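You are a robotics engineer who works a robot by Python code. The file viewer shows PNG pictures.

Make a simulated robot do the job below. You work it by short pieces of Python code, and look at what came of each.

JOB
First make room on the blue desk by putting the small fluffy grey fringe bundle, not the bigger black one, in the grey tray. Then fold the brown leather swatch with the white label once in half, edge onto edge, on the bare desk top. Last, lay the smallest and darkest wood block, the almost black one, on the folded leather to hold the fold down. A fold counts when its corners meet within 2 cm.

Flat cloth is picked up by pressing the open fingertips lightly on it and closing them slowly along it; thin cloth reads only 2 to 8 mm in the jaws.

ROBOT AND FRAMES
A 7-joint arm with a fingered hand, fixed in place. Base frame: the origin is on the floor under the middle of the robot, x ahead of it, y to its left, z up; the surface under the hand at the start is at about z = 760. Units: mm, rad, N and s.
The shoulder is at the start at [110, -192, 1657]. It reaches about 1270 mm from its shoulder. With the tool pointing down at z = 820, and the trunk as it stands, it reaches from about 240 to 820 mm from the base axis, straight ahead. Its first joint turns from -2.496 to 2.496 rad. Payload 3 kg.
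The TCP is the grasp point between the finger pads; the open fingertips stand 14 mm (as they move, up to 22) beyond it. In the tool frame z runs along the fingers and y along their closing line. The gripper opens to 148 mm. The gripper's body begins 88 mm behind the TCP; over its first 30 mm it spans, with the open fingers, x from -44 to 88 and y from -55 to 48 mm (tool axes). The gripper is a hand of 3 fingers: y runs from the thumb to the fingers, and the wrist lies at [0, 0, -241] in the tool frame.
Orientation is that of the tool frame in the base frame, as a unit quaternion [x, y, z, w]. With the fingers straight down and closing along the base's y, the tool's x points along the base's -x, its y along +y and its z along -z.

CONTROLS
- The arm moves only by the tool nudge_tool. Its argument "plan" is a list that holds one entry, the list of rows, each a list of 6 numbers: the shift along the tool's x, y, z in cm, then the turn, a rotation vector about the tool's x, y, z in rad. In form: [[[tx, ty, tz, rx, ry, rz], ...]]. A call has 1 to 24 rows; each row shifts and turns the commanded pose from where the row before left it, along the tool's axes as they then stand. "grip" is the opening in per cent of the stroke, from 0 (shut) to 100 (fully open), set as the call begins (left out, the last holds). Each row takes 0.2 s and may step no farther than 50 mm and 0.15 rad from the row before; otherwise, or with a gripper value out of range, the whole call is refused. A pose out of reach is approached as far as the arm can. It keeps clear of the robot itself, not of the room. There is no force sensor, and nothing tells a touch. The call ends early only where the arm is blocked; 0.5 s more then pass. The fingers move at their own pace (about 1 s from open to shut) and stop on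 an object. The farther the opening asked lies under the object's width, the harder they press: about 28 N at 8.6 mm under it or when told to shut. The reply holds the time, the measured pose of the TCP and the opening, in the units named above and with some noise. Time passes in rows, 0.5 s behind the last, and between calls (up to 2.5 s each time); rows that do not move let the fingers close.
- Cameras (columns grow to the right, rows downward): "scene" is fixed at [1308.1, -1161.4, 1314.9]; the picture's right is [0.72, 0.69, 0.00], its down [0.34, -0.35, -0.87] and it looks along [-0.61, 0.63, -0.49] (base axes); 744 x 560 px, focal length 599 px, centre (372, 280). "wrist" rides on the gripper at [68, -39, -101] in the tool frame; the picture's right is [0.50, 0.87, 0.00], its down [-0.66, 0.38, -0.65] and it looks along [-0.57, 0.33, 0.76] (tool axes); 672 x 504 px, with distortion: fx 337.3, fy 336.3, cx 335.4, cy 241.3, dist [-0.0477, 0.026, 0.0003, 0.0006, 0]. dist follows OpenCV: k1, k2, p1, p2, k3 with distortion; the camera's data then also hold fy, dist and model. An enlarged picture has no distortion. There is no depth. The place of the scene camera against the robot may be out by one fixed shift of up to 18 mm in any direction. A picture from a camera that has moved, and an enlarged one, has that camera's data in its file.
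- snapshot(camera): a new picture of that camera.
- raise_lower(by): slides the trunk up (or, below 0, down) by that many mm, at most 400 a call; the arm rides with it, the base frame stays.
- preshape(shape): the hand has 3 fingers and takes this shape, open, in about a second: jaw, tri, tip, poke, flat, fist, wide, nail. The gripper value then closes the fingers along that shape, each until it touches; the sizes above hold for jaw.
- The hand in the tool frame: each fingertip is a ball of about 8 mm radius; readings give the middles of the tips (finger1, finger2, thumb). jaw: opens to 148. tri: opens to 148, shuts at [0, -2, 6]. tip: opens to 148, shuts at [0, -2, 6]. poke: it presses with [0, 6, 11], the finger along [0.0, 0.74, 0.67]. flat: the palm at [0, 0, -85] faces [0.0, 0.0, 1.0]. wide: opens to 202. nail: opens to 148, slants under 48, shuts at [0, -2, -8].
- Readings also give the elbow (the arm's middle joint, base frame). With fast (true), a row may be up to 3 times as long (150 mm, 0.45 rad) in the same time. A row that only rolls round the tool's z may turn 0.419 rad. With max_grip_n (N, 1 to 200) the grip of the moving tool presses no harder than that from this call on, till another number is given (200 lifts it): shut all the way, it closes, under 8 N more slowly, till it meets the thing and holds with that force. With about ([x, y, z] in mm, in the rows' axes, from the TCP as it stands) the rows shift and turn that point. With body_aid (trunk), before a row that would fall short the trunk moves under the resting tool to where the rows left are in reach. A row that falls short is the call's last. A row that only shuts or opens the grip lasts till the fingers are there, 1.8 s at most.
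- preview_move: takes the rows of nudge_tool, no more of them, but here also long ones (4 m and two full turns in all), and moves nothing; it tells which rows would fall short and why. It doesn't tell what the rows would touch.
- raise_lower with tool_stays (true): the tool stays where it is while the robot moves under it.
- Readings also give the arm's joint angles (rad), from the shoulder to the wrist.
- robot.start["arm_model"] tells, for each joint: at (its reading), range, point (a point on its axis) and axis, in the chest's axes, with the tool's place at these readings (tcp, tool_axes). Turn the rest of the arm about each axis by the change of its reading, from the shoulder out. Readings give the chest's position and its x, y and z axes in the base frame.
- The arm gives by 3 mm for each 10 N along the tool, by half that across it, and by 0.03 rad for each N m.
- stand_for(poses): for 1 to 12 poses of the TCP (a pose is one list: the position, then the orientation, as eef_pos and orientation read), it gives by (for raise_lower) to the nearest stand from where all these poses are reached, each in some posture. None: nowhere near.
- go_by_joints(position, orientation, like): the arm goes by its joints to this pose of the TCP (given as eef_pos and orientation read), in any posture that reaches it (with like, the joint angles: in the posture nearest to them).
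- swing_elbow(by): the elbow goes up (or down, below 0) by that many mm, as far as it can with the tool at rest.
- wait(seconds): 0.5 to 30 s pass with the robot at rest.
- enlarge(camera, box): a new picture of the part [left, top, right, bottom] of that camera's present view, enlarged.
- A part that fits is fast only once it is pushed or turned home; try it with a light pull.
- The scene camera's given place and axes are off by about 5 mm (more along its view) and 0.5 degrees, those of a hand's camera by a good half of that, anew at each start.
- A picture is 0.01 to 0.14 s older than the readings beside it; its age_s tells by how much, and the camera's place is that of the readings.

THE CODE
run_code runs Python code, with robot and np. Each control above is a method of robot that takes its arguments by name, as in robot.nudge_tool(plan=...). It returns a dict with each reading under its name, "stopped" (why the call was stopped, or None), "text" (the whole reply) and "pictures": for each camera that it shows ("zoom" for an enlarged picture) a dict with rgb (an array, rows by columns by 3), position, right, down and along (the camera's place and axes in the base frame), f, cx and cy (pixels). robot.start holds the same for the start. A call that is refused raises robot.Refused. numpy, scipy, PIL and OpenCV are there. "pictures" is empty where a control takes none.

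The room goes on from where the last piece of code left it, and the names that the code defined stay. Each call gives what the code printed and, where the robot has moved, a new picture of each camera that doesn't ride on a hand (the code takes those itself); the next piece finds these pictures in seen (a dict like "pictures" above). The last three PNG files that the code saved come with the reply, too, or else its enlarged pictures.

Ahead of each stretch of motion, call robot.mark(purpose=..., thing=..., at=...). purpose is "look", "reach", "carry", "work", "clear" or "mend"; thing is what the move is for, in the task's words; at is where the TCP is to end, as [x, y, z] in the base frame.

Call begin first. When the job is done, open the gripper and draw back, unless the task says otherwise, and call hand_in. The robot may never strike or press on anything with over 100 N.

Request:
begin()

```text
The code runs in /workdir/runs/start0.
time_s: 0.0
eef_pos: [356.9, -833.0, 1066.2]
orientation: [-0.001, 1.0, 0.0, 0.0]
gripper_width: 148.2
shape: jaw
fingertips: [[70.8, 41.1, 6.0], [-71.3, 40.8, 6.2], [-1.1, -81.9, 5.8]]
joint angles: [0.475, 0.234, 0.634, 0.262, -2.192, 0.677, 0.531]
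elbow: [225.8, -606.6, 1322.4]
trunk travel left (down, up): [-775.0, 115.0]
chest position: [0.3, -4.2, 1571.9]
chest axes: [[1.0, 0.0004, -0.0007], [-0.0004, 1.0, 0.0029], [0.0008, -0.0029, 1.0]]
at 0 s; pictures: scene
```

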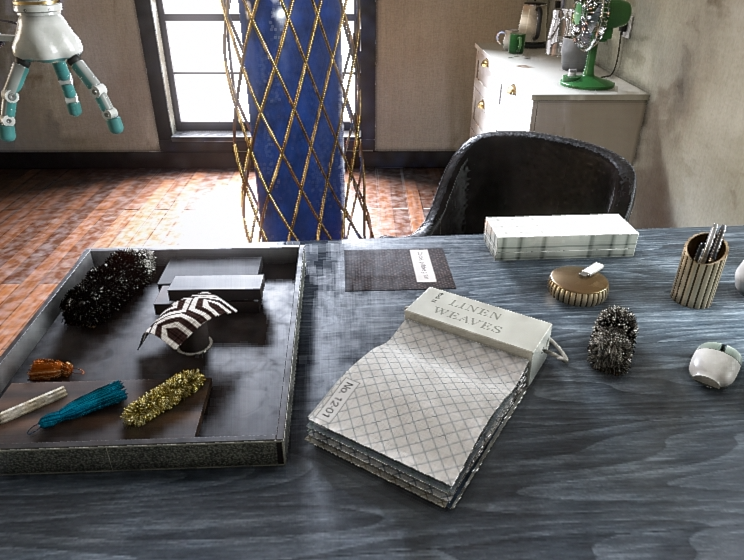

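```python
import numpy as np
from PIL import Image
print({k:(v if k not in('pictures',) else list(v)) for k,v in robot.start.items()})
s=robot.start['pictures']['scene']
print({k:v for k,v in s.items() if k!='rgb'})
def save(p,name,scale=1):
    im=Image.fromarray(np.asarray(p['rgb']).astype(np.uint8))
    if scale!=1: im=im.resize((int(im.width*scale),int(im.height*scale)),Image.LANCZOS)
    im.save(name)
z1=robot.enlarge(camera='scene',box=[0,220,320,480])['pictures']['zoom']
z2=robot.enlarge(camera='scene',box=[310,210,490,340])['pictures']['zoom']
z3=robot.enlarge(camera='scene',box=[520,200,744,400])['pictures']['zoom']
save(z1,'z1.png');save(z2,'z2.png');save(z3,'z3.png')
print({k:v for k,v in z1.items() if k!='rgb'},z1['rgb'].shape)
```

```text
{'stopped': None, 'text': 'time_s: 0.0\neef_pos: [356.9, -833.0, 1066.2]\norientation: [-0.001, 1.0, 0.0, 0.0]\ngripper_width: 148.2\nshape: jaw\nfingertips: [[70.8, 41.1, 6.0], [-71.3, 40.8, 6.2], [-1.1, -81.9, 5.8]]\njoint angles: [0.475, 0.234, 0.634, 0.262, -2.192, 0.677, 0.531]\nelbow: [225.8, -606.6, 1322.4]\ntrunk travel left (down, up): [-775.0, 115.0]\nchest position: [0.3, -4.2, 1571.9]\nchest axes: [[1.0, 0.0004, -0.0007], [-0.0004, 1.0, 0.0029], [0.0008, -0.0029, 1.0]]', 'time_s': 0.0, 'eef_pos': [356.9, -833.0, 1066.2], 'orientation': [-0.001, 1.0, 0.0, 0.0], 'gripper_width': 148.2, 'shape': 'jaw', 'fingertips': [[70.8, 41.1, 6.0], [-71.3, 40.8, 6.2], [-1.1, -81.9, 5.8]], 'joint angles': [0.475, 0.234, 0.634, 0.262, -2.192, 0.677, 0.531], 'elbow': [225.8, -606.6, 1322.4], 'trunk travel left (down, up)': [-775.0, 115.0], 'chest position': [0.3, -4.2, 1571.9], 'chest axes': [[1.0, 0.0004, -0.0007], [-0.0004, 1.0, 0.0029], [0.0008, -0.0029, 1.0]], 'pictures': ['scene', 'wrist'], 'arm_model': {'at': [0.47456, 0.2337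, 0.63443, 0.26128, -2.19161, 0.67632, 0.53075], 'range': [[-2.46091, 2.46091], [-0.41888, 0.64577], [-0.62832, 0.62832], [-0.29671, 0.64577], [-2.86234, 2.86234], [-0.68068, 0.68068], [-3.00197, 3.00197]], 'point': [[108.8, -187.2, 85.7], [157.2, -212.7, -147.6], [218.2, -297.3, -257.0], [222.5, -601.8, -245.1], [258.6, -663.1, -209.6], [354.0, -825.6, -258.1], [354.1, -825.9, -318.1]], 'axis': [[0.0007, -0.0029, -1.0], [-1.3706, -2.6686, 0.0067], [-1.3585, 0.6945, -1.2932], [-2.7372, 0.0753, 2.9158], [0.4542, -0.771, 0.4463], [2.5862, 1.5204, -0.0053], [0.0007, -0.0046, -1.0]], 'slides': [False, False, False, False, False, False, False], 'tcp': [354.2, -826.7, -498.8], 'tool_axes': [[-1.0, -0.0008, -0.0007], [-0.0008, 1.0, -0.0046], [0.0007, -0.0046, -1.0]]}}
{'position': array([ 1308.1, -1161.4,  1314.9]), 'right': array([0.7191, 0.695 , 0.    ]), 'down': array([ 0.3418, -0.3537, -0.8707]), 'along': array([-0.6051,  0.6261, -0.4919]), 'f': 599.1, 'cx': 372.0, 'cy': 280.0, 'age_s': 0.043}
{'position': array([ 1308.1, -1161.4,  1314.9]), 'right': array([0.7191, 0.695 , 0.    ]), 'down': array([ 0.3418, -0.3537, -0.8707]), 'along': array([-0.6051,  0.6261, -0.4919]), 'f': 1290.4, 'cx': 801.2, 'cy': 129.2, 'age_s': 0.043} (560, 744, 3)
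at 0 s; pictures: z1.png, z2.png, z3.png
```

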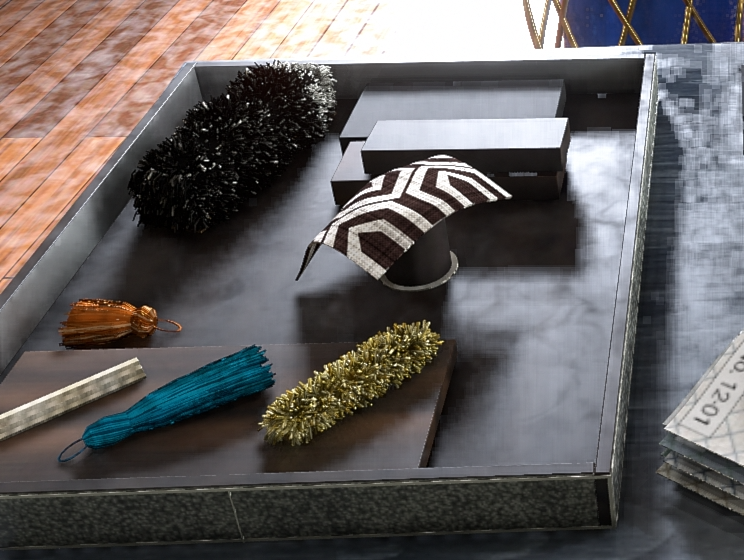

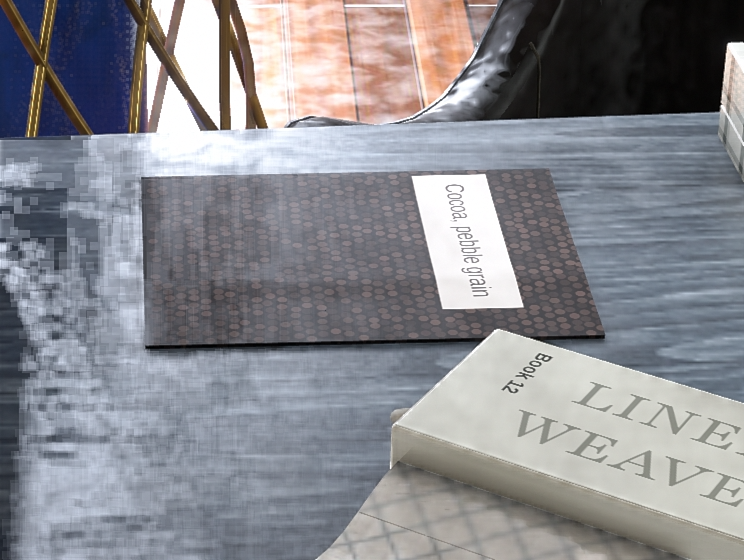

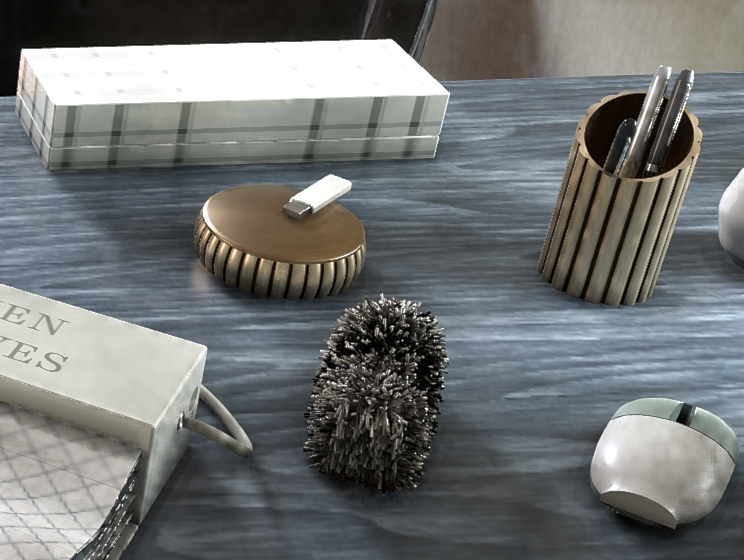

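```python
w=robot.start['pictures']['wrist']
print({k:v for k,v in w.items() if k!='rgb'})
save(w,'w0.png',1.5)
z1=robot.enlarge(camera='scene',box=[140,240,280,345])['pictures']['zoom']
save(z1,'z1.png',1.5)
def ray(p,u,v):
    x=(u-p['cx'])/p['f']; y=(v-p['cy'])/p.get('fy',p['f'])
    if 'dist' in p and p['dist'] is not None:
        import cv2
        K=np.array([[p['f'],0,p['cx']],[0,p.get('fy',p['f']),p['cy']],[0,0,1]])
        x,y=cv2.undistortPoints(np.array([[[u,v]]],float),K,np.array(p['dist'],float))[0,0]
    d=np.array(p['right'])*x+np.array(p['down'])*y+np.array(p['along'])
    return np.array(p['position'],float),d/np.linalg.norm(d)
def hit(p,u,v,z):
    o,d=ray(p,u,v); return o+d*(z-o[2])/d[2]
def proj(p,P):
    q=np.array(P,float)-np.array(p['position'])
    x=q@p['right']/(q@p['along']);y=q@p['down']/(q@p['along'])
    if 'dist' in p and p['dist'] is not None:
        k1,k2,p1,p2,k3=p['dist'];r2=x*x+y*y;f=1+k1*r2+k2*r2*r2+k3*r2**3
        x,y=x*f+2*p1*x*y+p2*(r2+2*x*x),y*f+p1*(r2+2*y*y)+2*p2*x*y
    return np.array([p['cx']+p['f']*x,p['cy']+p.get('fy',p['f'])*y])
np.set_printoptions(precision=1,suppress=True)
for n,(u,v) in dict(sw_fl=(344.5,250),sw_fr=(442,249),sw_nr=(456,289),sw_nl=(345.5,291),bundle=(612,352),tray_fl=(83,268),tray_fr=(303,265),tray_nr=(285,464),tray_nl=(0,474),deskedge1=(310,242),deskedge2=(700,226)).items():
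    print(n,hit(s,u,v,760))
for n,(u,v) in dict(tray_fl=(86,248),tray_fr=(305,244),tray_nr=(285,441)).items():
    print(n,hit(s,u,v,800))
```

```text
{'position': array([ 287.7, -873.5, 1167.9]), 'right': array([-0.5018,  0.8649,  0.0014]), 'down': array([0.6552, 0.3792, 0.6534]), 'along': array([ 0.5646,  0.3289, -0.757 ]), 'f': 337.3, 'cx': 335.4, 'cy': 241.3, 'fy': 336.3, 'dist': array([-0.0477,  0.026 ,  0.0003,  0.0006,  0.    ]), 'model': 'radial', 'age_s': 0.042}
sw_fl [ 497.1 -404.   760. ]
sw_fr [ 639.1 -260.3  760. ]
sw_nr [ 759.6 -372.2  760. ]
sw_nl [ 619.1 -518.   760. ]
bundle [1051.4 -359.6  760. ]
tray_fl [ 186.7 -813.   760. ]
tray_fr [ 486.  -506.4  760. ]
tray_nr [ 866.3 -857.   760. ]
tray_nl [  633.4 -1104.    760. ]
deskedge1 [ 417.1 -428.7  760. ]
deskedge2 [983.  232.5 760. ]
tray_fl [ 190.6 -799.3  800. ]
tray_fr [ 481.1 -494.2  800. ]
tray_nr [ 870.  -856.3  800. ]
at 0 s; pictures: w0.png, z1.png
```

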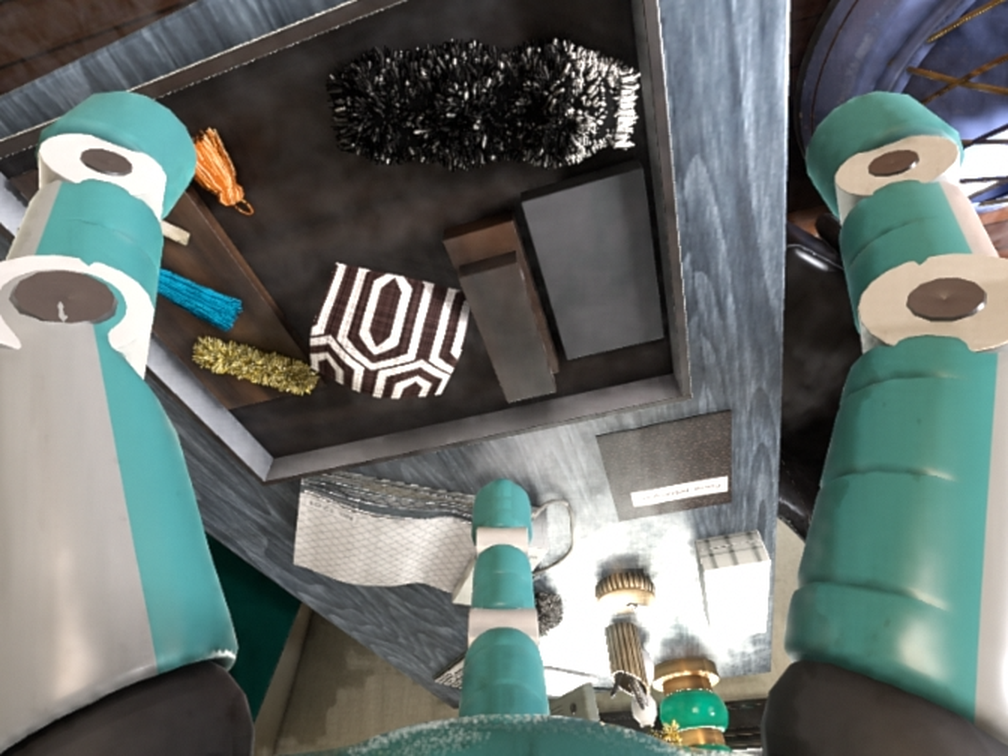

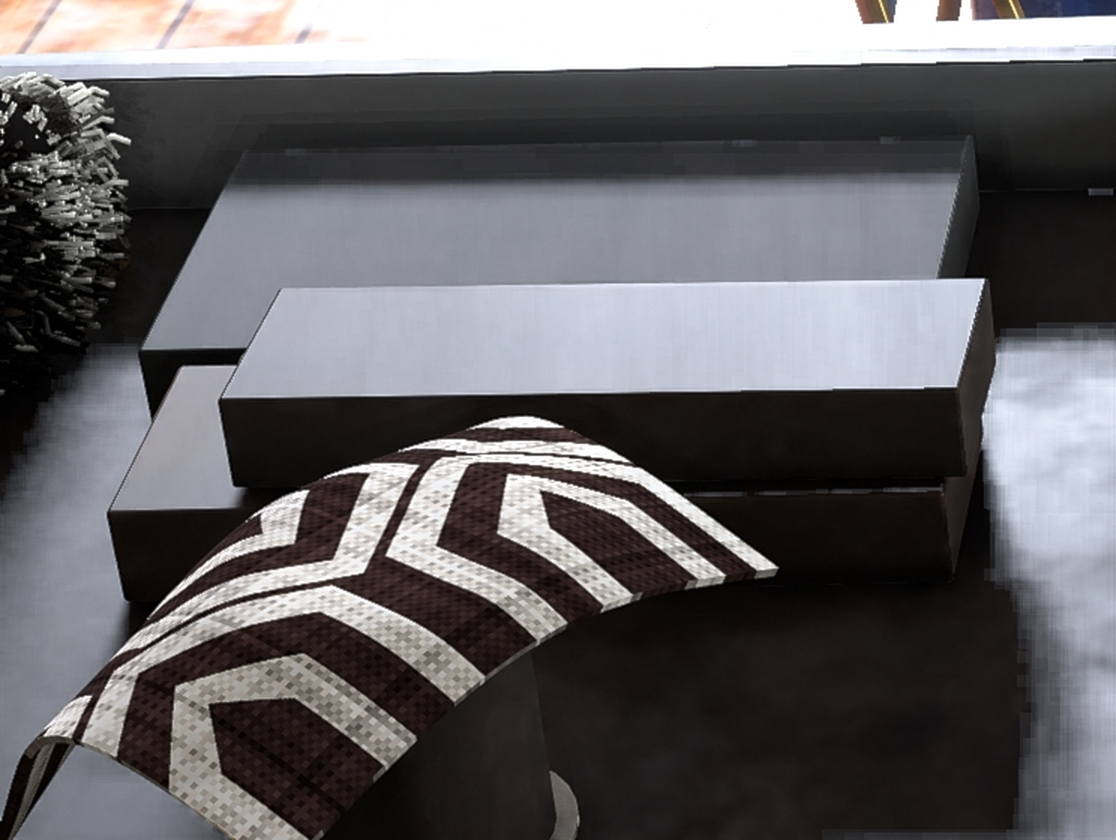

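```python
wz1=robot.enlarge(camera='wrist',box=[270,90,480,290])['pictures']['zoom']
wz2=robot.enlarge(camera='wrist',box=[380,250,530,370])['pictures']['zoom']
wz3=robot.enlarge(camera='wrist',box=[100,0,480,330])['pictures']['zoom']
save(wz1,'z1.png',1.5);save(wz2,'z2.png',1.5);save(wz3,'z3.png',1.5)
for p in (wz1,wz2,wz3): print({k:v for k,v in p.items() if k!='rgb'},p['rgb'].shape)
```

```text
{'position': array([ 287.7, -873.5, 1167.9]), 'right': array([-0.5,  0.9,  0. ]), 'down': array([0.7, 0.4, 0.7]), 'along': array([ 0.6,  0.3, -0.8]), 'f': 839.2, 'cx': 235.7, 'cy': 383.0, 'age_s': 0.042} (506, 672, 3)
{'position': array([ 287.7, -873.5, 1167.9]), 'right': array([-0.5,  0.9,  0. ]), 'down': array([0.7, 0.4, 0.7]), 'along': array([ 0.6,  0.3, -0.8]), 'f': 1393.4, 'cx': -164.7, 'cy': -36.3, 'age_s': 0.042} (506, 672, 3)
{'position': array([ 287.7, -873.5, 1167.9]), 'right': array([-0.5,  0.9,  0. ]), 'down': array([0.7, 0.4, 0.7]), 'along': array([ 0.6,  0.3, -0.8]), 'f': 503.9, 'cx': 405.7, 'cy': 370.0, 'age_s': 0.042} (506, 672, 3)
at 0 s; pictures: z1.png, z2.png, z3.png
```

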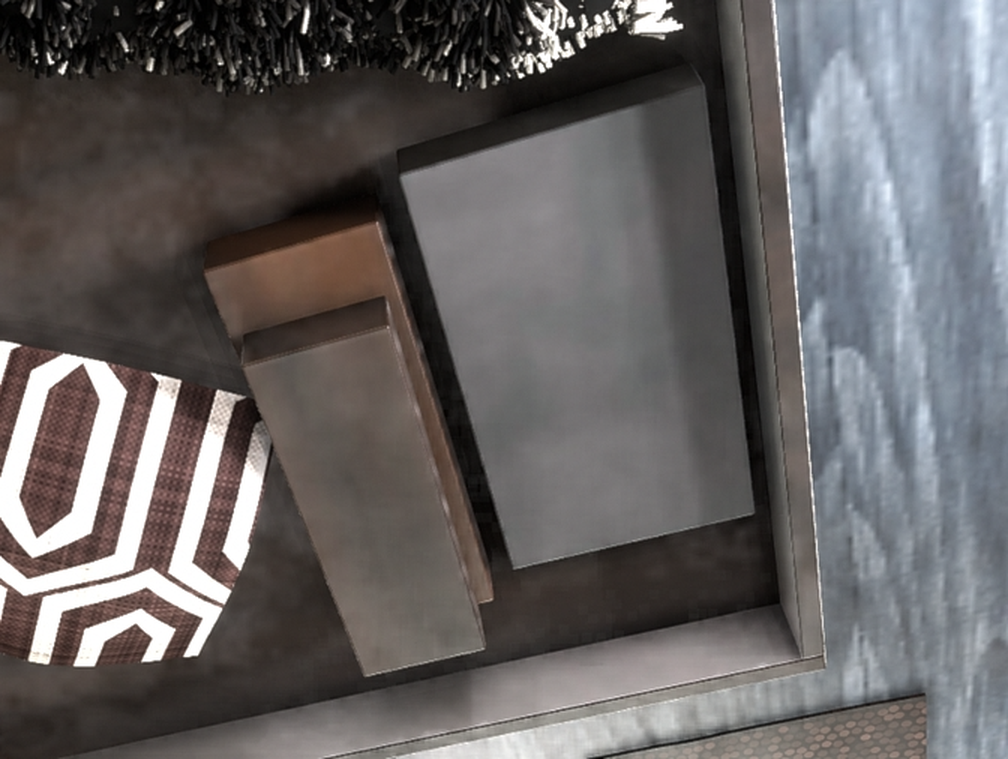

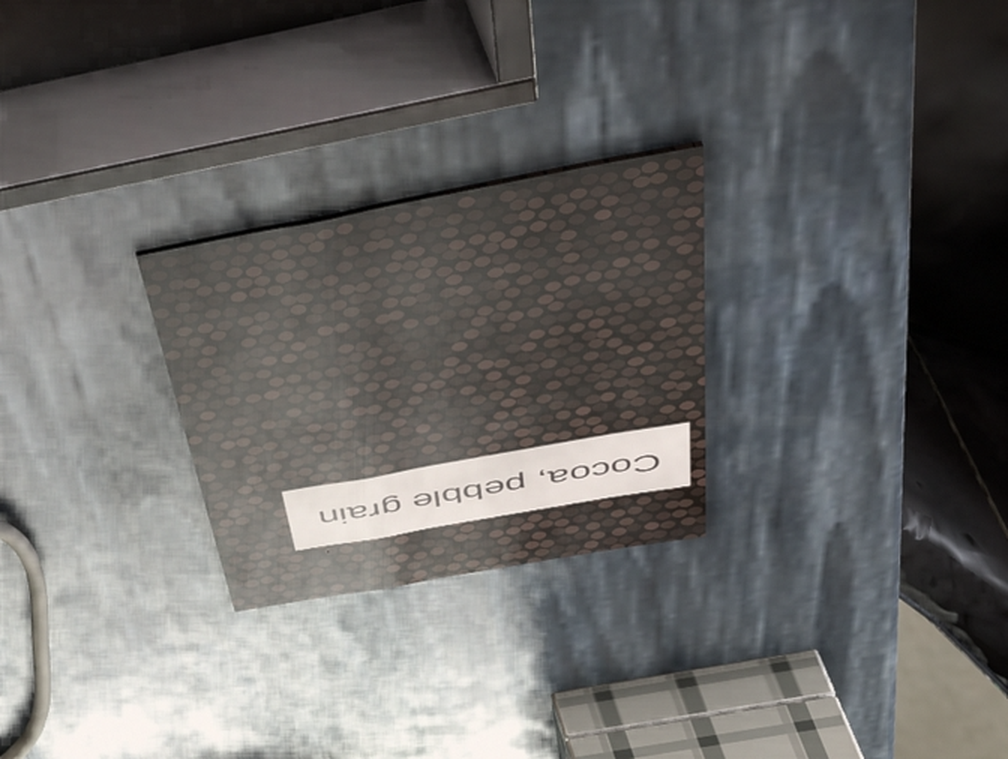

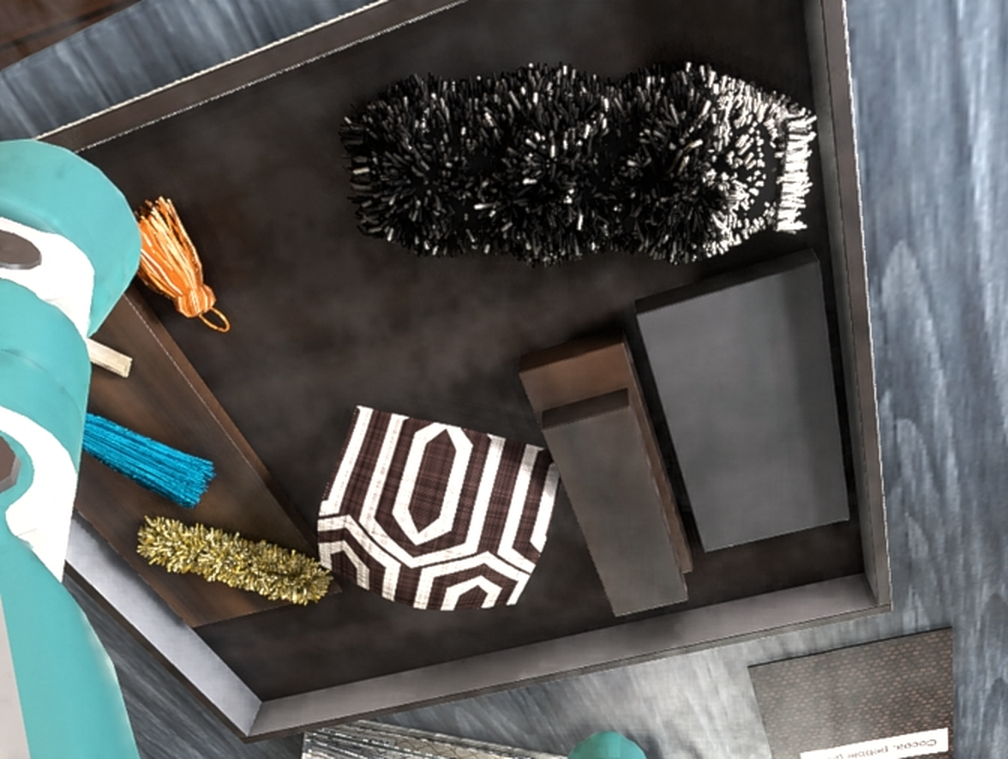

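```python
np.set_printoptions(precision=2,suppress=True)
def tri(obs):
    A=np.zeros((3,3));b=np.zeros(3);R=[]
    for p,u,v in obs:
        o,d=ray(p,u,v);M=np.eye(3)-np.outer(d,d);A+=M;b+=M@o;R.append((o,M))
    X=np.linalg.solve(A,b)
    return X,[round(float(np.linalg.norm(M@(X-o))),1) for o,M in R]
pairs={
'swFL':((z2,142,177),(wz2,703/1.5,144/1.5)),
'swNL':((z2,146,346),(wz2,137/1.5,253/1.5)),
'swNR':((z2,605,336),(wz2,235/1.5,611/1.5)),
'swFR':((z2,549,168),(wz2,706/1.5,535/1.5)),
'tBL':((z1,280/1.5,289/1.5),(wz1,389/1.5,328/1.5)),
'tBR':((z1,987/1.5,279/1.5),(wz1,485/1.5,648/1.5)),
'tFR':((z1,957/1.5,388/1.5),(wz1,364/1.5,677/1.5)),
'tFL':((z1,220/1.5,398/1.5),(wz1,243/1.5,366/1.5)),
'gBL':((z1,245/1.5,152/1.5),(wz1,702/1.5,84/1.5)),
'gBR':((z1,970/1.5,137/1.5),(wz1,754/1.5,513/1.5)),
'gFL':((z1,140/1.5,351/1.5),(wz1,401/1.5,176/1.5)),
'mBL':((z1,181/1.5,366/1.5),(wz1,383/1.5,222/1.5)),
'mFL':((z1,109/1.5,512/1.5),(wz1,205/1.5,270/1.5)),
'trayBR':((s,305,244),(wz1,826/1.5,667/1.5)),
'trayFR':((s,285,441),(wz3,243/1.5,742/1.5)),
}
for k,o in pairs.items():
    print(k,*tri(o))
for k in ['swFL','swNL','swNR','swFR']:
    a,b=pairs[k]; print(k,hit(*a,762),hit(*b,762))
```

```text
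swFL [ 519.3  -429.98  770.59] [6.6, 6.6]
swNL [ 634.89 -538.09  769.48] [5.9, 5.9]
swNR [ 771.76 -392.58  768.74] [5.6, 5.6]
swFR [ 655.38 -283.93  769.79] [6.7, 6.7]
tBL [ 454.31 -760.42  821.85] [3.9, 3.9]
tBR [ 557.54 -653.67  819.65] [5.2, 5.2]
tFR [ 592.79 -687.58  821.71] [4.9, 4.9]
tFL [ 488.57 -793.76  823.23] [4.0, 4.0]
gBL [ 351.15 -714.92  799.45] [5.0, 5.0]
gBR [ 465.39 -591.55  797.22] [5.4, 5.4]
gFL [ 418.24 -777.36  799.62] [3.9, 3.9]
mBL [ 433.06 -775.2   801.1 ] [3.5, 3.5]
mFL [ 475.8  -815.57  800.68] [3.8, 3.8]
trayBR [ 505.71 -519.69  810.53] [7.3, 7.3]
trayFR [ 877.09 -866.4   807.88] [4.9, 4.9]
swFL [ 500.02 -407.17  762.  ] [ 520.79 -430.35  762.  ]
swNL [ 621.23 -520.48  762.  ] [ 637.16 -539.5   762.  ]
swNR [ 761.05 -373.21  762.  ] [ 774.11 -393.28  762.  ]
swFR [ 639.49 -258.37  762.  ] [ 657.04 -284.45  762.  ]
at 0 s; pictures: none, as the robot has not moved
```

```python
import cv2
from PIL import ImageDraw
def projN(p,P):
    q=P-np.array(p['position'])
    zz=q@np.array(p['along'])
    x=q@np.array(p['right'])/zz;y=q@np.array(p['down'])/zz
    if 'dist' in p and p['dist'] is not None:
        k1,k2,p1,p2,k3=p['dist'];r2=x*x+y*y;f=1+k1*r2+k2*r2*r2+k3*r2**3
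        x,y=x*f+2*p1*x*y+p2*(r2+2*x*x),y*f+p1*(r2+2*y*y)+2*p2*x*y
    u=p['cx']+p['f']*x; v=p['cy']+p.get('fy',p['f'])*y
    u=np.where(zz>0,u,-100)
    return u,v
def ortho(p,z,x0,x1,y0,y1,sc=1.0,name=None,grid=50,gamma=0.7):
    # image: columns = +x, rows = -y
    xs=np.arange(x0,x1,1/sc); ys=np.arange(y1,y0,-1/sc)
    X,Y=np.meshgrid(xs,ys);P=np.stack([X,Y,np.full_like(X,z)],-1)
    u,v=projN(p,P)
    im=cv2.remap(np.asarray(p['rgb']).astype(np.uint8),u.astype(np.float32),v.astype(np.float32),cv2.INTER_CUBIC)
    im=(255*(im/255.)**gamma).astype(np.uint8)
    I=Image.fromarray(im);d=ImageDraw.Draw(I,'RGBA')
    if grid:
        for x in range(int(np.ceil(x0/grid)*grid),int(x1),grid):
            d.line([((x-x0)*sc,0),((x-x0)*sc,I.height)],fill=(255,255,0,70));d.text(((x-x0)*sc+2,2),str(x),fill=(255,0,0,255))
        for y in range(int(np.ceil(y0/grid)*grid),int(y1),grid):
            d.line([(0,(y1-y)*sc),(I.width,(y1-y)*sc)],fill=(255,255,0,70));d.text((2,(y1-y)*sc+2),str(y),fill=(255,0,0,255))
    if name: I.save(name)
    return I
ortho(w,768,150,1000,-1200,-250,1.0,'o1.png')
ortho(s,762,150,1300,-1200,100,0.8,'o2.png')
zb=robot.enlarge(camera='scene',box=[560,290,670,390])['pictures']['zoom'];save(zb,'z3.png',1.3)
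print({k:v for k,v in zb.items() if k!='rgb'})
```

```text
{'position': array([ 1308.1, -1161.4,  1314.9]), 'right': array([0.72, 0.69, 0.  ]), 'down': array([ 0.34, -0.35, -0.87]), 'along': array([-0.61,  0.63, -0.49]), 'f': 3355.2, 'cx': -988.8, 'cy': -56.0, 'age_s': 0.043}
at 0 s; pictures: o1.png, o2.png, z3.png
```

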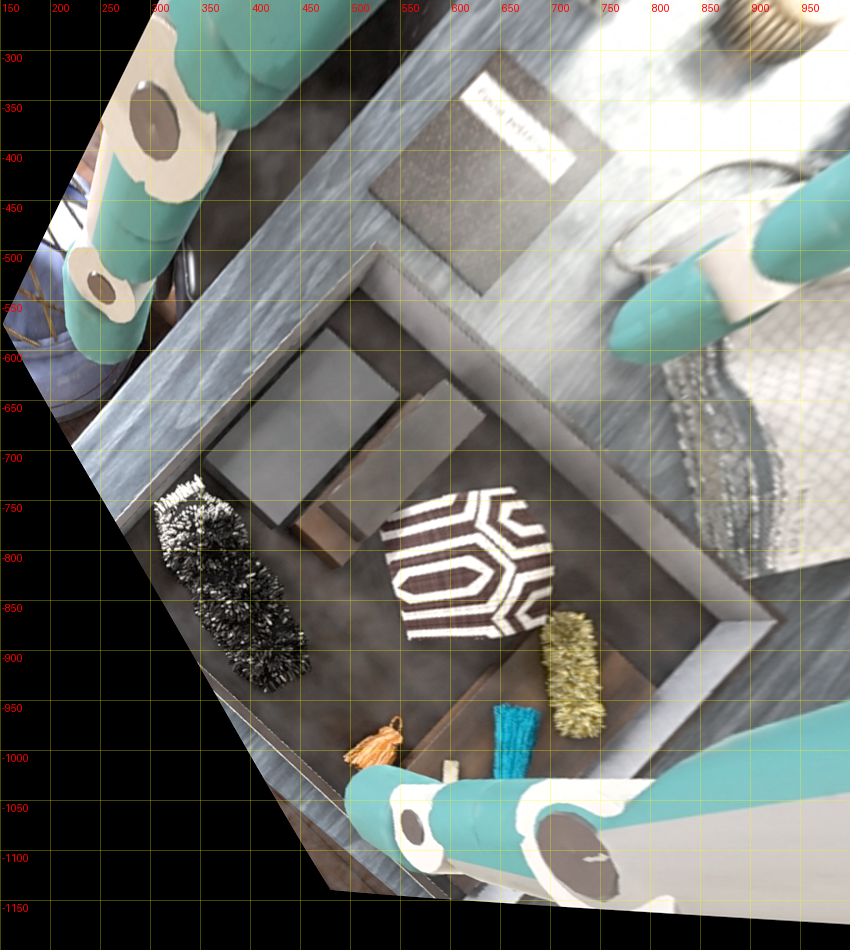

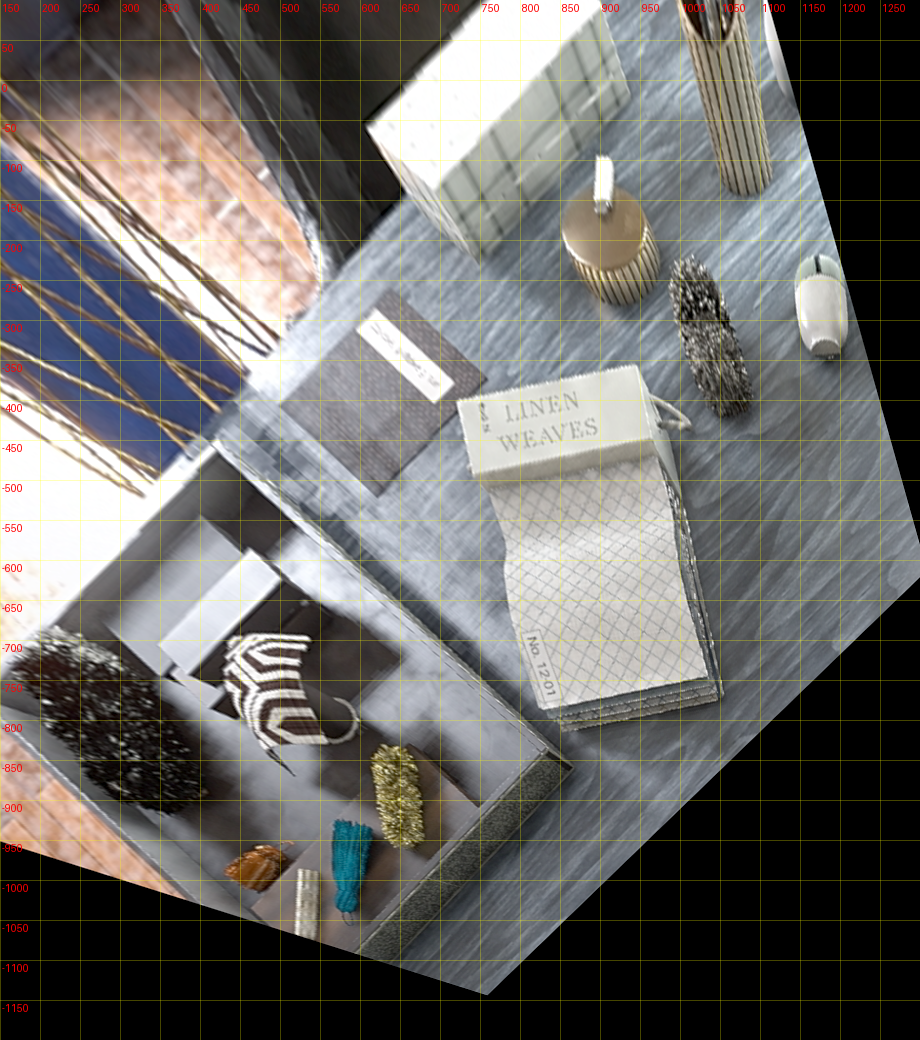

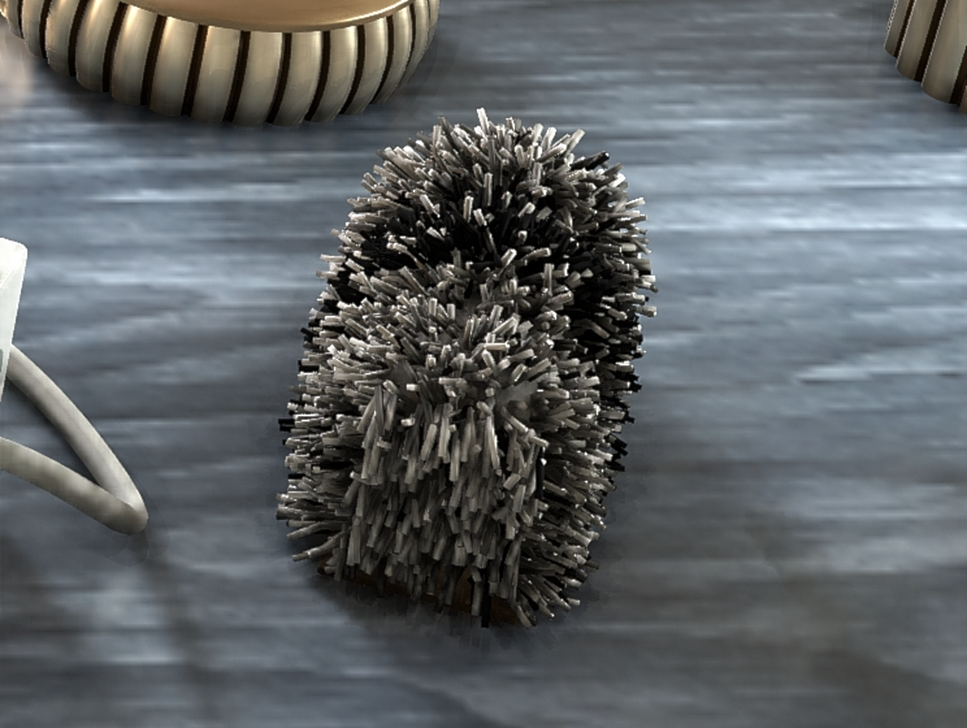

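```python
from scipy.spatial.transform import Rotation as Rot, Slerp
def pose(r): return np.array(r['eef_pos'],float),Rot.from_quat(r['orientation'])
def tips(r):
    p,R=pose(r); return p+R.apply(np.array(r['fingertips']))
zf=robot.enlarge(camera='scene',box=[0,40,140,145])['pictures']['zoom']
I=Image.fromarray(zf['rgb']).resize((1116,840),Image.LANCZOS);d=ImageDraw.Draw(I)
for t in tips(robot.start):
    u,v=proj(zf,t)*1.5; r=8*zf['f']/((t-zf['position'])@zf['along'])*1.5
    print(t,u,v,r); d.ellipse([u-r,v-r,u+r,v+r],outline='red')
I.save('z1.png')
wz4=robot.enlarge(camera='wrist',box=[290,340,490,490])['pictures']['zoom'];save(wz4,'z2.png',1.5)
print({k:v for k,v in wz4.items() if k!='rgb'})
import inspect
print([m for m in dir(robot) if not m.startswith('_')])
```

```text
[ 286.02 -792.04 1060.2 ] 622.5471146650623 649.7127552034273 39.18753047920914
[ 428.12 -792.06 1060.  ] 945.0520405799818 789.3796392177663 42.973425756296386
[ 358.16 -914.9  1060.4 ] 104.32326757501903 850.8527442372126 44.72276122809135
{'position': array([ 287.7, -873.5, 1167.9]), 'right': array([-0.5 ,  0.86,  0.  ]), 'down': array([0.66, 0.38, 0.65]), 'along': array([ 0.56,  0.33, -0.76]), 'f': 1099.4, 'cx': 154.5, 'cy': -324.3, 'age_s': 0.042}
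['Refused', 'start']
at 0 s; pictures: z1.png, z2.png
```

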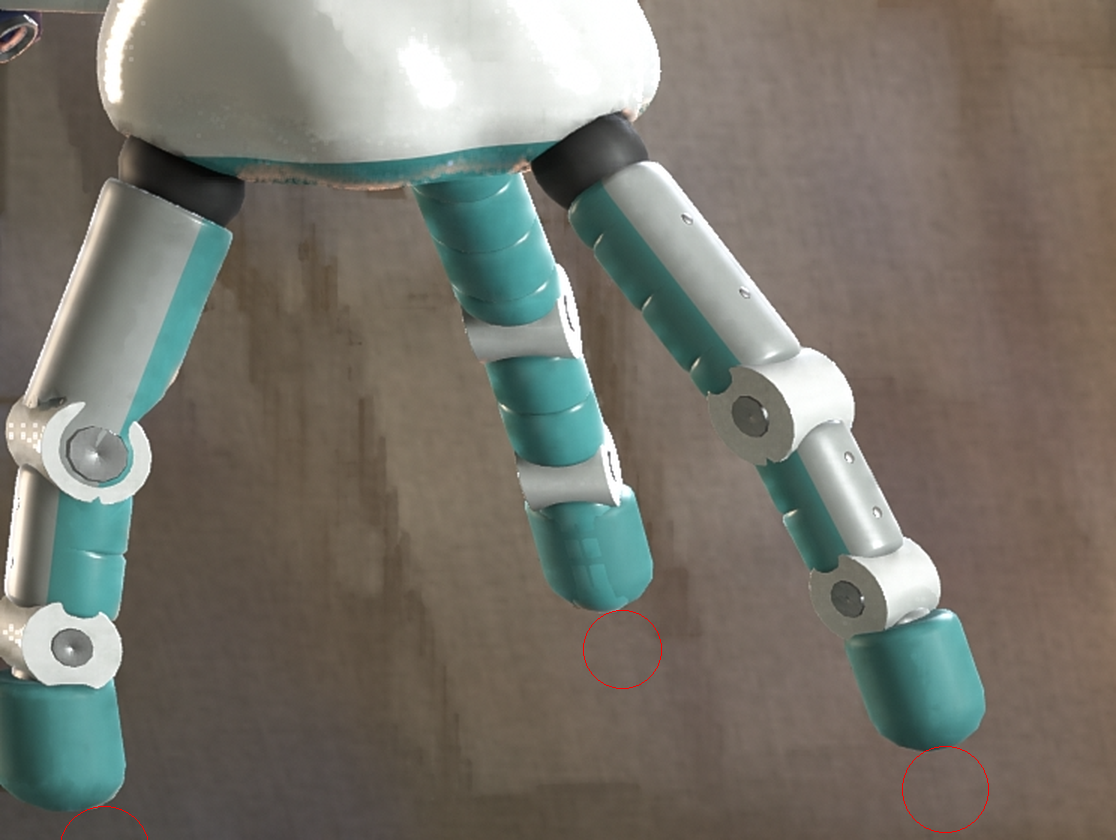

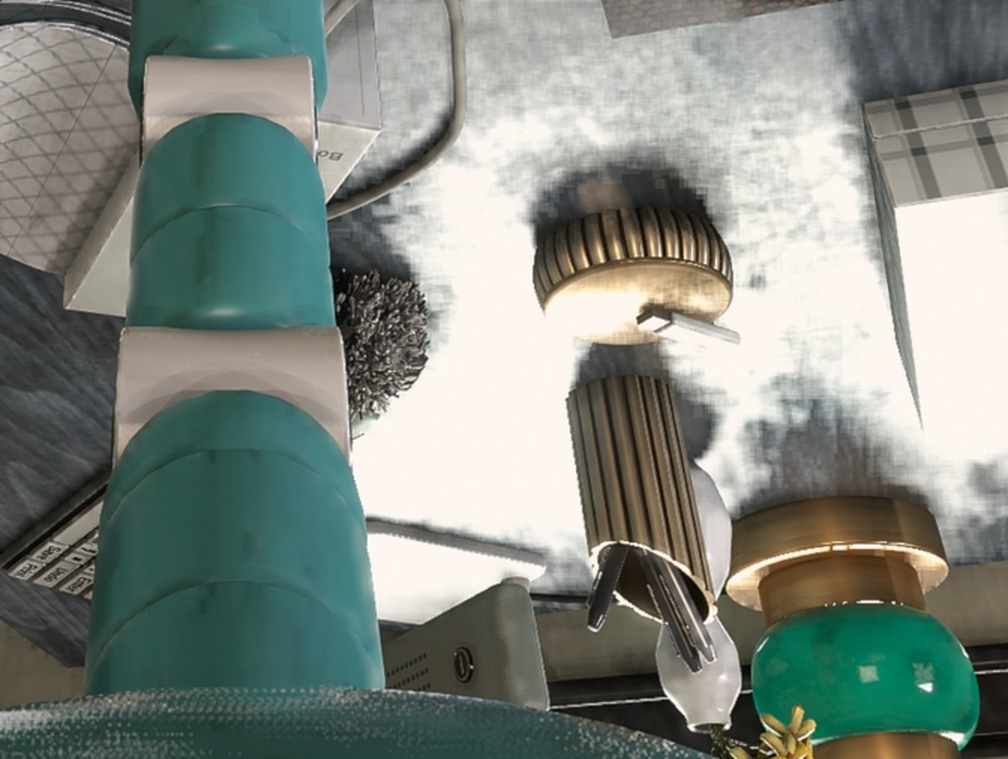

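```python
from scipy.optimize import least_squares
Rw_tool=None
def camR(p): 
    M=np.stack([p['right'],p['down'],p['along']],1).astype(float)
    U,_,Vt=np.linalg.svd(M);return U@Vt
CAL=dict(s=np.zeros(6),w=np.zeros(6))
def is_scene(p): return abs(p['position'][0]-1308.1)<1 and abs(p['position'][2]-1314.9)<1
def cal(p,C=None):
    C=C or CAL
    c=C['s'] if is_scene(p) else C['w']
    M=camR(p); q=dict(p)
    q['position']=np.array(p['position'],float)+M@c[:3]
    M2=M@Rot.from_rotvec(c[3:]).as_matrix()
    q['right'],q['down'],q['along']=M2.T
    return q
OBS={k:list(v) for k,v in pairs.items()}
KNOWN=[(zf,600/1.5,570/1.5,tips(robot.start)[0]),(zf,925/1.5,707/1.5,tips(robot.start)[1]),(zf,70/1.5,765/1.5,tips(robot.start)[2])]
ZPRI={'swFL':(762.5,3),'swFR':(762.5,3),'swNL':(762.5,3),'swNR':(762.5,3)}
SAMEZ=[['swFL','swFR','swNL','swNR'],['tBL','tBR','tFR','tFL'],['gBL','gBR','gFL'],['trayBR','trayFR']]
def adjust(verbose=True):
    keys=list(OBS)
    X0=np.concatenate([CAL['s'],CAL['w']]+[tri([(cal(p),u,v) for p,u,v in OBS[k]])[0] for k in keys])
    def res(x):
        C=dict(s=x[:6],w=x[6:12]);r=[]
        r+=list(x[:3]/10)+list(x[3:6]/0.006)+list(x[6:9]/2.5)+list(x[9:12]/0.004)
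        P={k:x[12+3*i:15+3*i] for i,k in enumerate(keys)}
        for k in keys:
            for p,u,v in OBS[k]:
                q=cal(p,C);dist=(P[k]-q['position'])@q['along']
                r+=list((proj(q,P[k])-[u,v])/p['f']*dist/(0.5+dist*0.0008))
            if k in ZPRI: r.append((P[k][2]-ZPRI[k][0])/ZPRI[k][1])
        for g in SAMEZ:
            m=np.mean([P[k][2] for k in g]); r+=[(P[k][2]-m)/0.5 for k in g]
        for p,u,v,T in KNOWN:
            q=cal(p,C);dist=(T-q['position'])@q['along']
            r+=list((proj(q,T)-[u,v])/p['f']*dist/2.0)
        return np.array(r)
    o=least_squares(res,X0,x_scale=np.r_[[1,1,1,.001,.001,.001]*2,np.ones(len(X0)-12)])
    CAL['s']=o.x[:6];CAL['w']=o.x[6:12]
    P={k:o.x[12+3*i:15+3*i] for i,k in enumerate(keys)}
    if verbose:
        print('cost',o.cost,'s',CAL['s'][:3],np.degrees(CAL['s'][3:]),'w',CAL['w'][:3],np.degrees(CAL['w'][3:]))
        for k in keys: print(k,P[k],tri([(cal(p),u,v) for p,u,v in OBS[k]])[1])
    return P
PT=adjust()
zbc=cal(zb)
print('bundle near base corners',hit(zbc,315/1.3,570/1.3,760),hit(zbc,515/1.3,625/1.3,760))
for z in (790,800,810): print(z,'far top',hit(zbc,510/1.3,125/1.3,z),'near top',hit(zbc,450/1.3,400/1.3,z))
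print('far end', tri([(zbc,520/1.3,190/1.3),(cal(wz4),415/1.5,335/1.5)]))
```

```text
cost 7.149347194649811 s [-2.22 10.41  7.09] [-0.1   0.15 -0.12] w [1.71 1.92 2.55] [0.   0.12 0.02]
swFL [ 521.7  -426.42  761.93] [0.1, 0.1]
swNL [ 638.2  -535.64  761.85] [0.1, 0.1]
swNR [ 774.12 -390.25  761.92] [0.8, 0.8]
swFR [ 657.41 -280.74  762.  ] [0.0, 0.0]
tBL [ 458.87 -757.75  811.65] [0.4, 0.4]
tBR [ 561.65 -651.25  811.62] [0.4, 0.4]
tFR [ 597.98 -684.9   812.02] [0.4, 0.4]
tFL [ 494.3  -791.58  811.9 ] [0.1, 0.1]
gBL [ 353.26 -711.17  787.03] [0.7, 0.7]
gBR [ 468.55 -587.54  787.15] [0.4, 0.4]
gFL [ 422.42 -774.45  787.16] [0.1, 0.1]
mBL [ 437.49 -772.27  789.38] [0.4, 0.4]
mFL [ 481.25 -813.68  789.4 ] [0.4, 0.4]
trayBR [ 508.47 -516.77  801.62] [1.0, 1.0]
trayFR [ 883.08 -865.97  801.73] [0.6, 0.6]
bundle near base corners [1054.29 -436.6   760.  ] [1090.7  -425.52  760.  ]
790 far top [1025.62 -297.44  790.  ] near top [1062.16 -406.19  790.  ]
800 far top [1031.09 -314.32  800.  ] near top [1066.92 -420.94  800.  ]
810 far top [1036.55 -331.19  810.  ] near top [1071.67 -435.7   810.  ]
far end (array([1036.7 , -317.47,  783.77]), [3.2, 3.2])
at 0 s; pictures: none, as the robot has not moved
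```

```python
def Rdown(yaw_deg,tilt_axis=None,tilt_deg=0):
    # tool y points along yaw (deg from +X), z down
    a=np.radians(yaw_deg);y=np.array([np.cos(a),np.sin(a),0]);z=np.array([0,0,-1.]);x=np.cross(y,z)
    R=Rot.from_matrix(np.stack([x,y,z],1))
    if tilt_axis is not None: R=Rot.from_rotvec(np.array(tilt_axis,float)/np.linalg.norm(tilt_axis)*np.radians(tilt_deg))*R
    return R
def PL(p,R): return [float(x) for x in list(p)+list(R.as_quat())]
for name,ps in dict(b17=[PL([1066,-371,778],Rdown(17.5))],b197=[PL([1044,-378,778],Rdown(197.5))],
    tray=[PL([740,-780,785],Rdown(47))],lea=[PL([590,-470,773],Rdown(47)),PL([716,-335,780],Rdown(47))],blk=[PL([528,-721,805],Rdown(-44))],blk2=[PL([528,-721,805],Rdown(136))]).items():
    print(name,robot.stand_for(poses=ps)['text'])
sc=cal(s); z3c=cal(z3)
print('book spine corner top', tri([(z3c,207,346),(cal(wz4),64/1.5,310/1.5)]))
for z in (800,810,820): print(z,hit(z3c,207,346,z),hit(z3c,152,427,z))
print('book base',hit(z3c,139,525,760),hit(z3c,190,450,760),'loop',hit(z3c,250,452,763))
print('mouse',hit(z3c,600,505,760),hit(z3c,680,530,760),hit(z3c,595,460,775))
print('puck',hit(z3c,280,298,760),hit(z3c,280,225,790))
print('box',hit(z3c,49,170,760),hit(z3c,436,158,760))
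zc=robot.enlarge(camera='scene',box=[120,270,310,410])['pictures']['zoom'];save(zc,'z1.png',1.5)
wz5=robot.enlarge(camera='wrist',box=[170,160,370,330])['pictures']['zoom'];save(wz5,'z2.png',1.5)
```

```text
b17 by: None
b197 by: None
tray by: None
lea by: -100.0
blk by: -200.0
blk2 by: -200.0
book spine corner top (array([1014.95, -527.09,  841.18]), [21.4, 21.4])
800 [ 979.41 -429.49  800.  ] [ 996.53 -514.56  800.  ]
810 [ 985.9  -444.07  810.  ] [1002.69 -527.45  810.  ]
820 [ 992.4  -458.66  820.  ] [1008.85 -540.34  820.  ]
book base [1010.24 -539.55  760.  ] [ 997.11 -466.91  760.  ] loop [1022.39 -450.24  763.  ]
mouse [1169.88 -362.67  760.  ] [1205.48 -355.21  760.  ] [1158.85 -348.89  775.  ]
puck [ 958.75 -292.64  760.  ] [ 937.18 -261.65  790.  ]
box [ 763.14 -249.35  760.  ] [948.76 -42.76 760.  ]
at 0 s; pictures: scene, z1.png, z2.png
```

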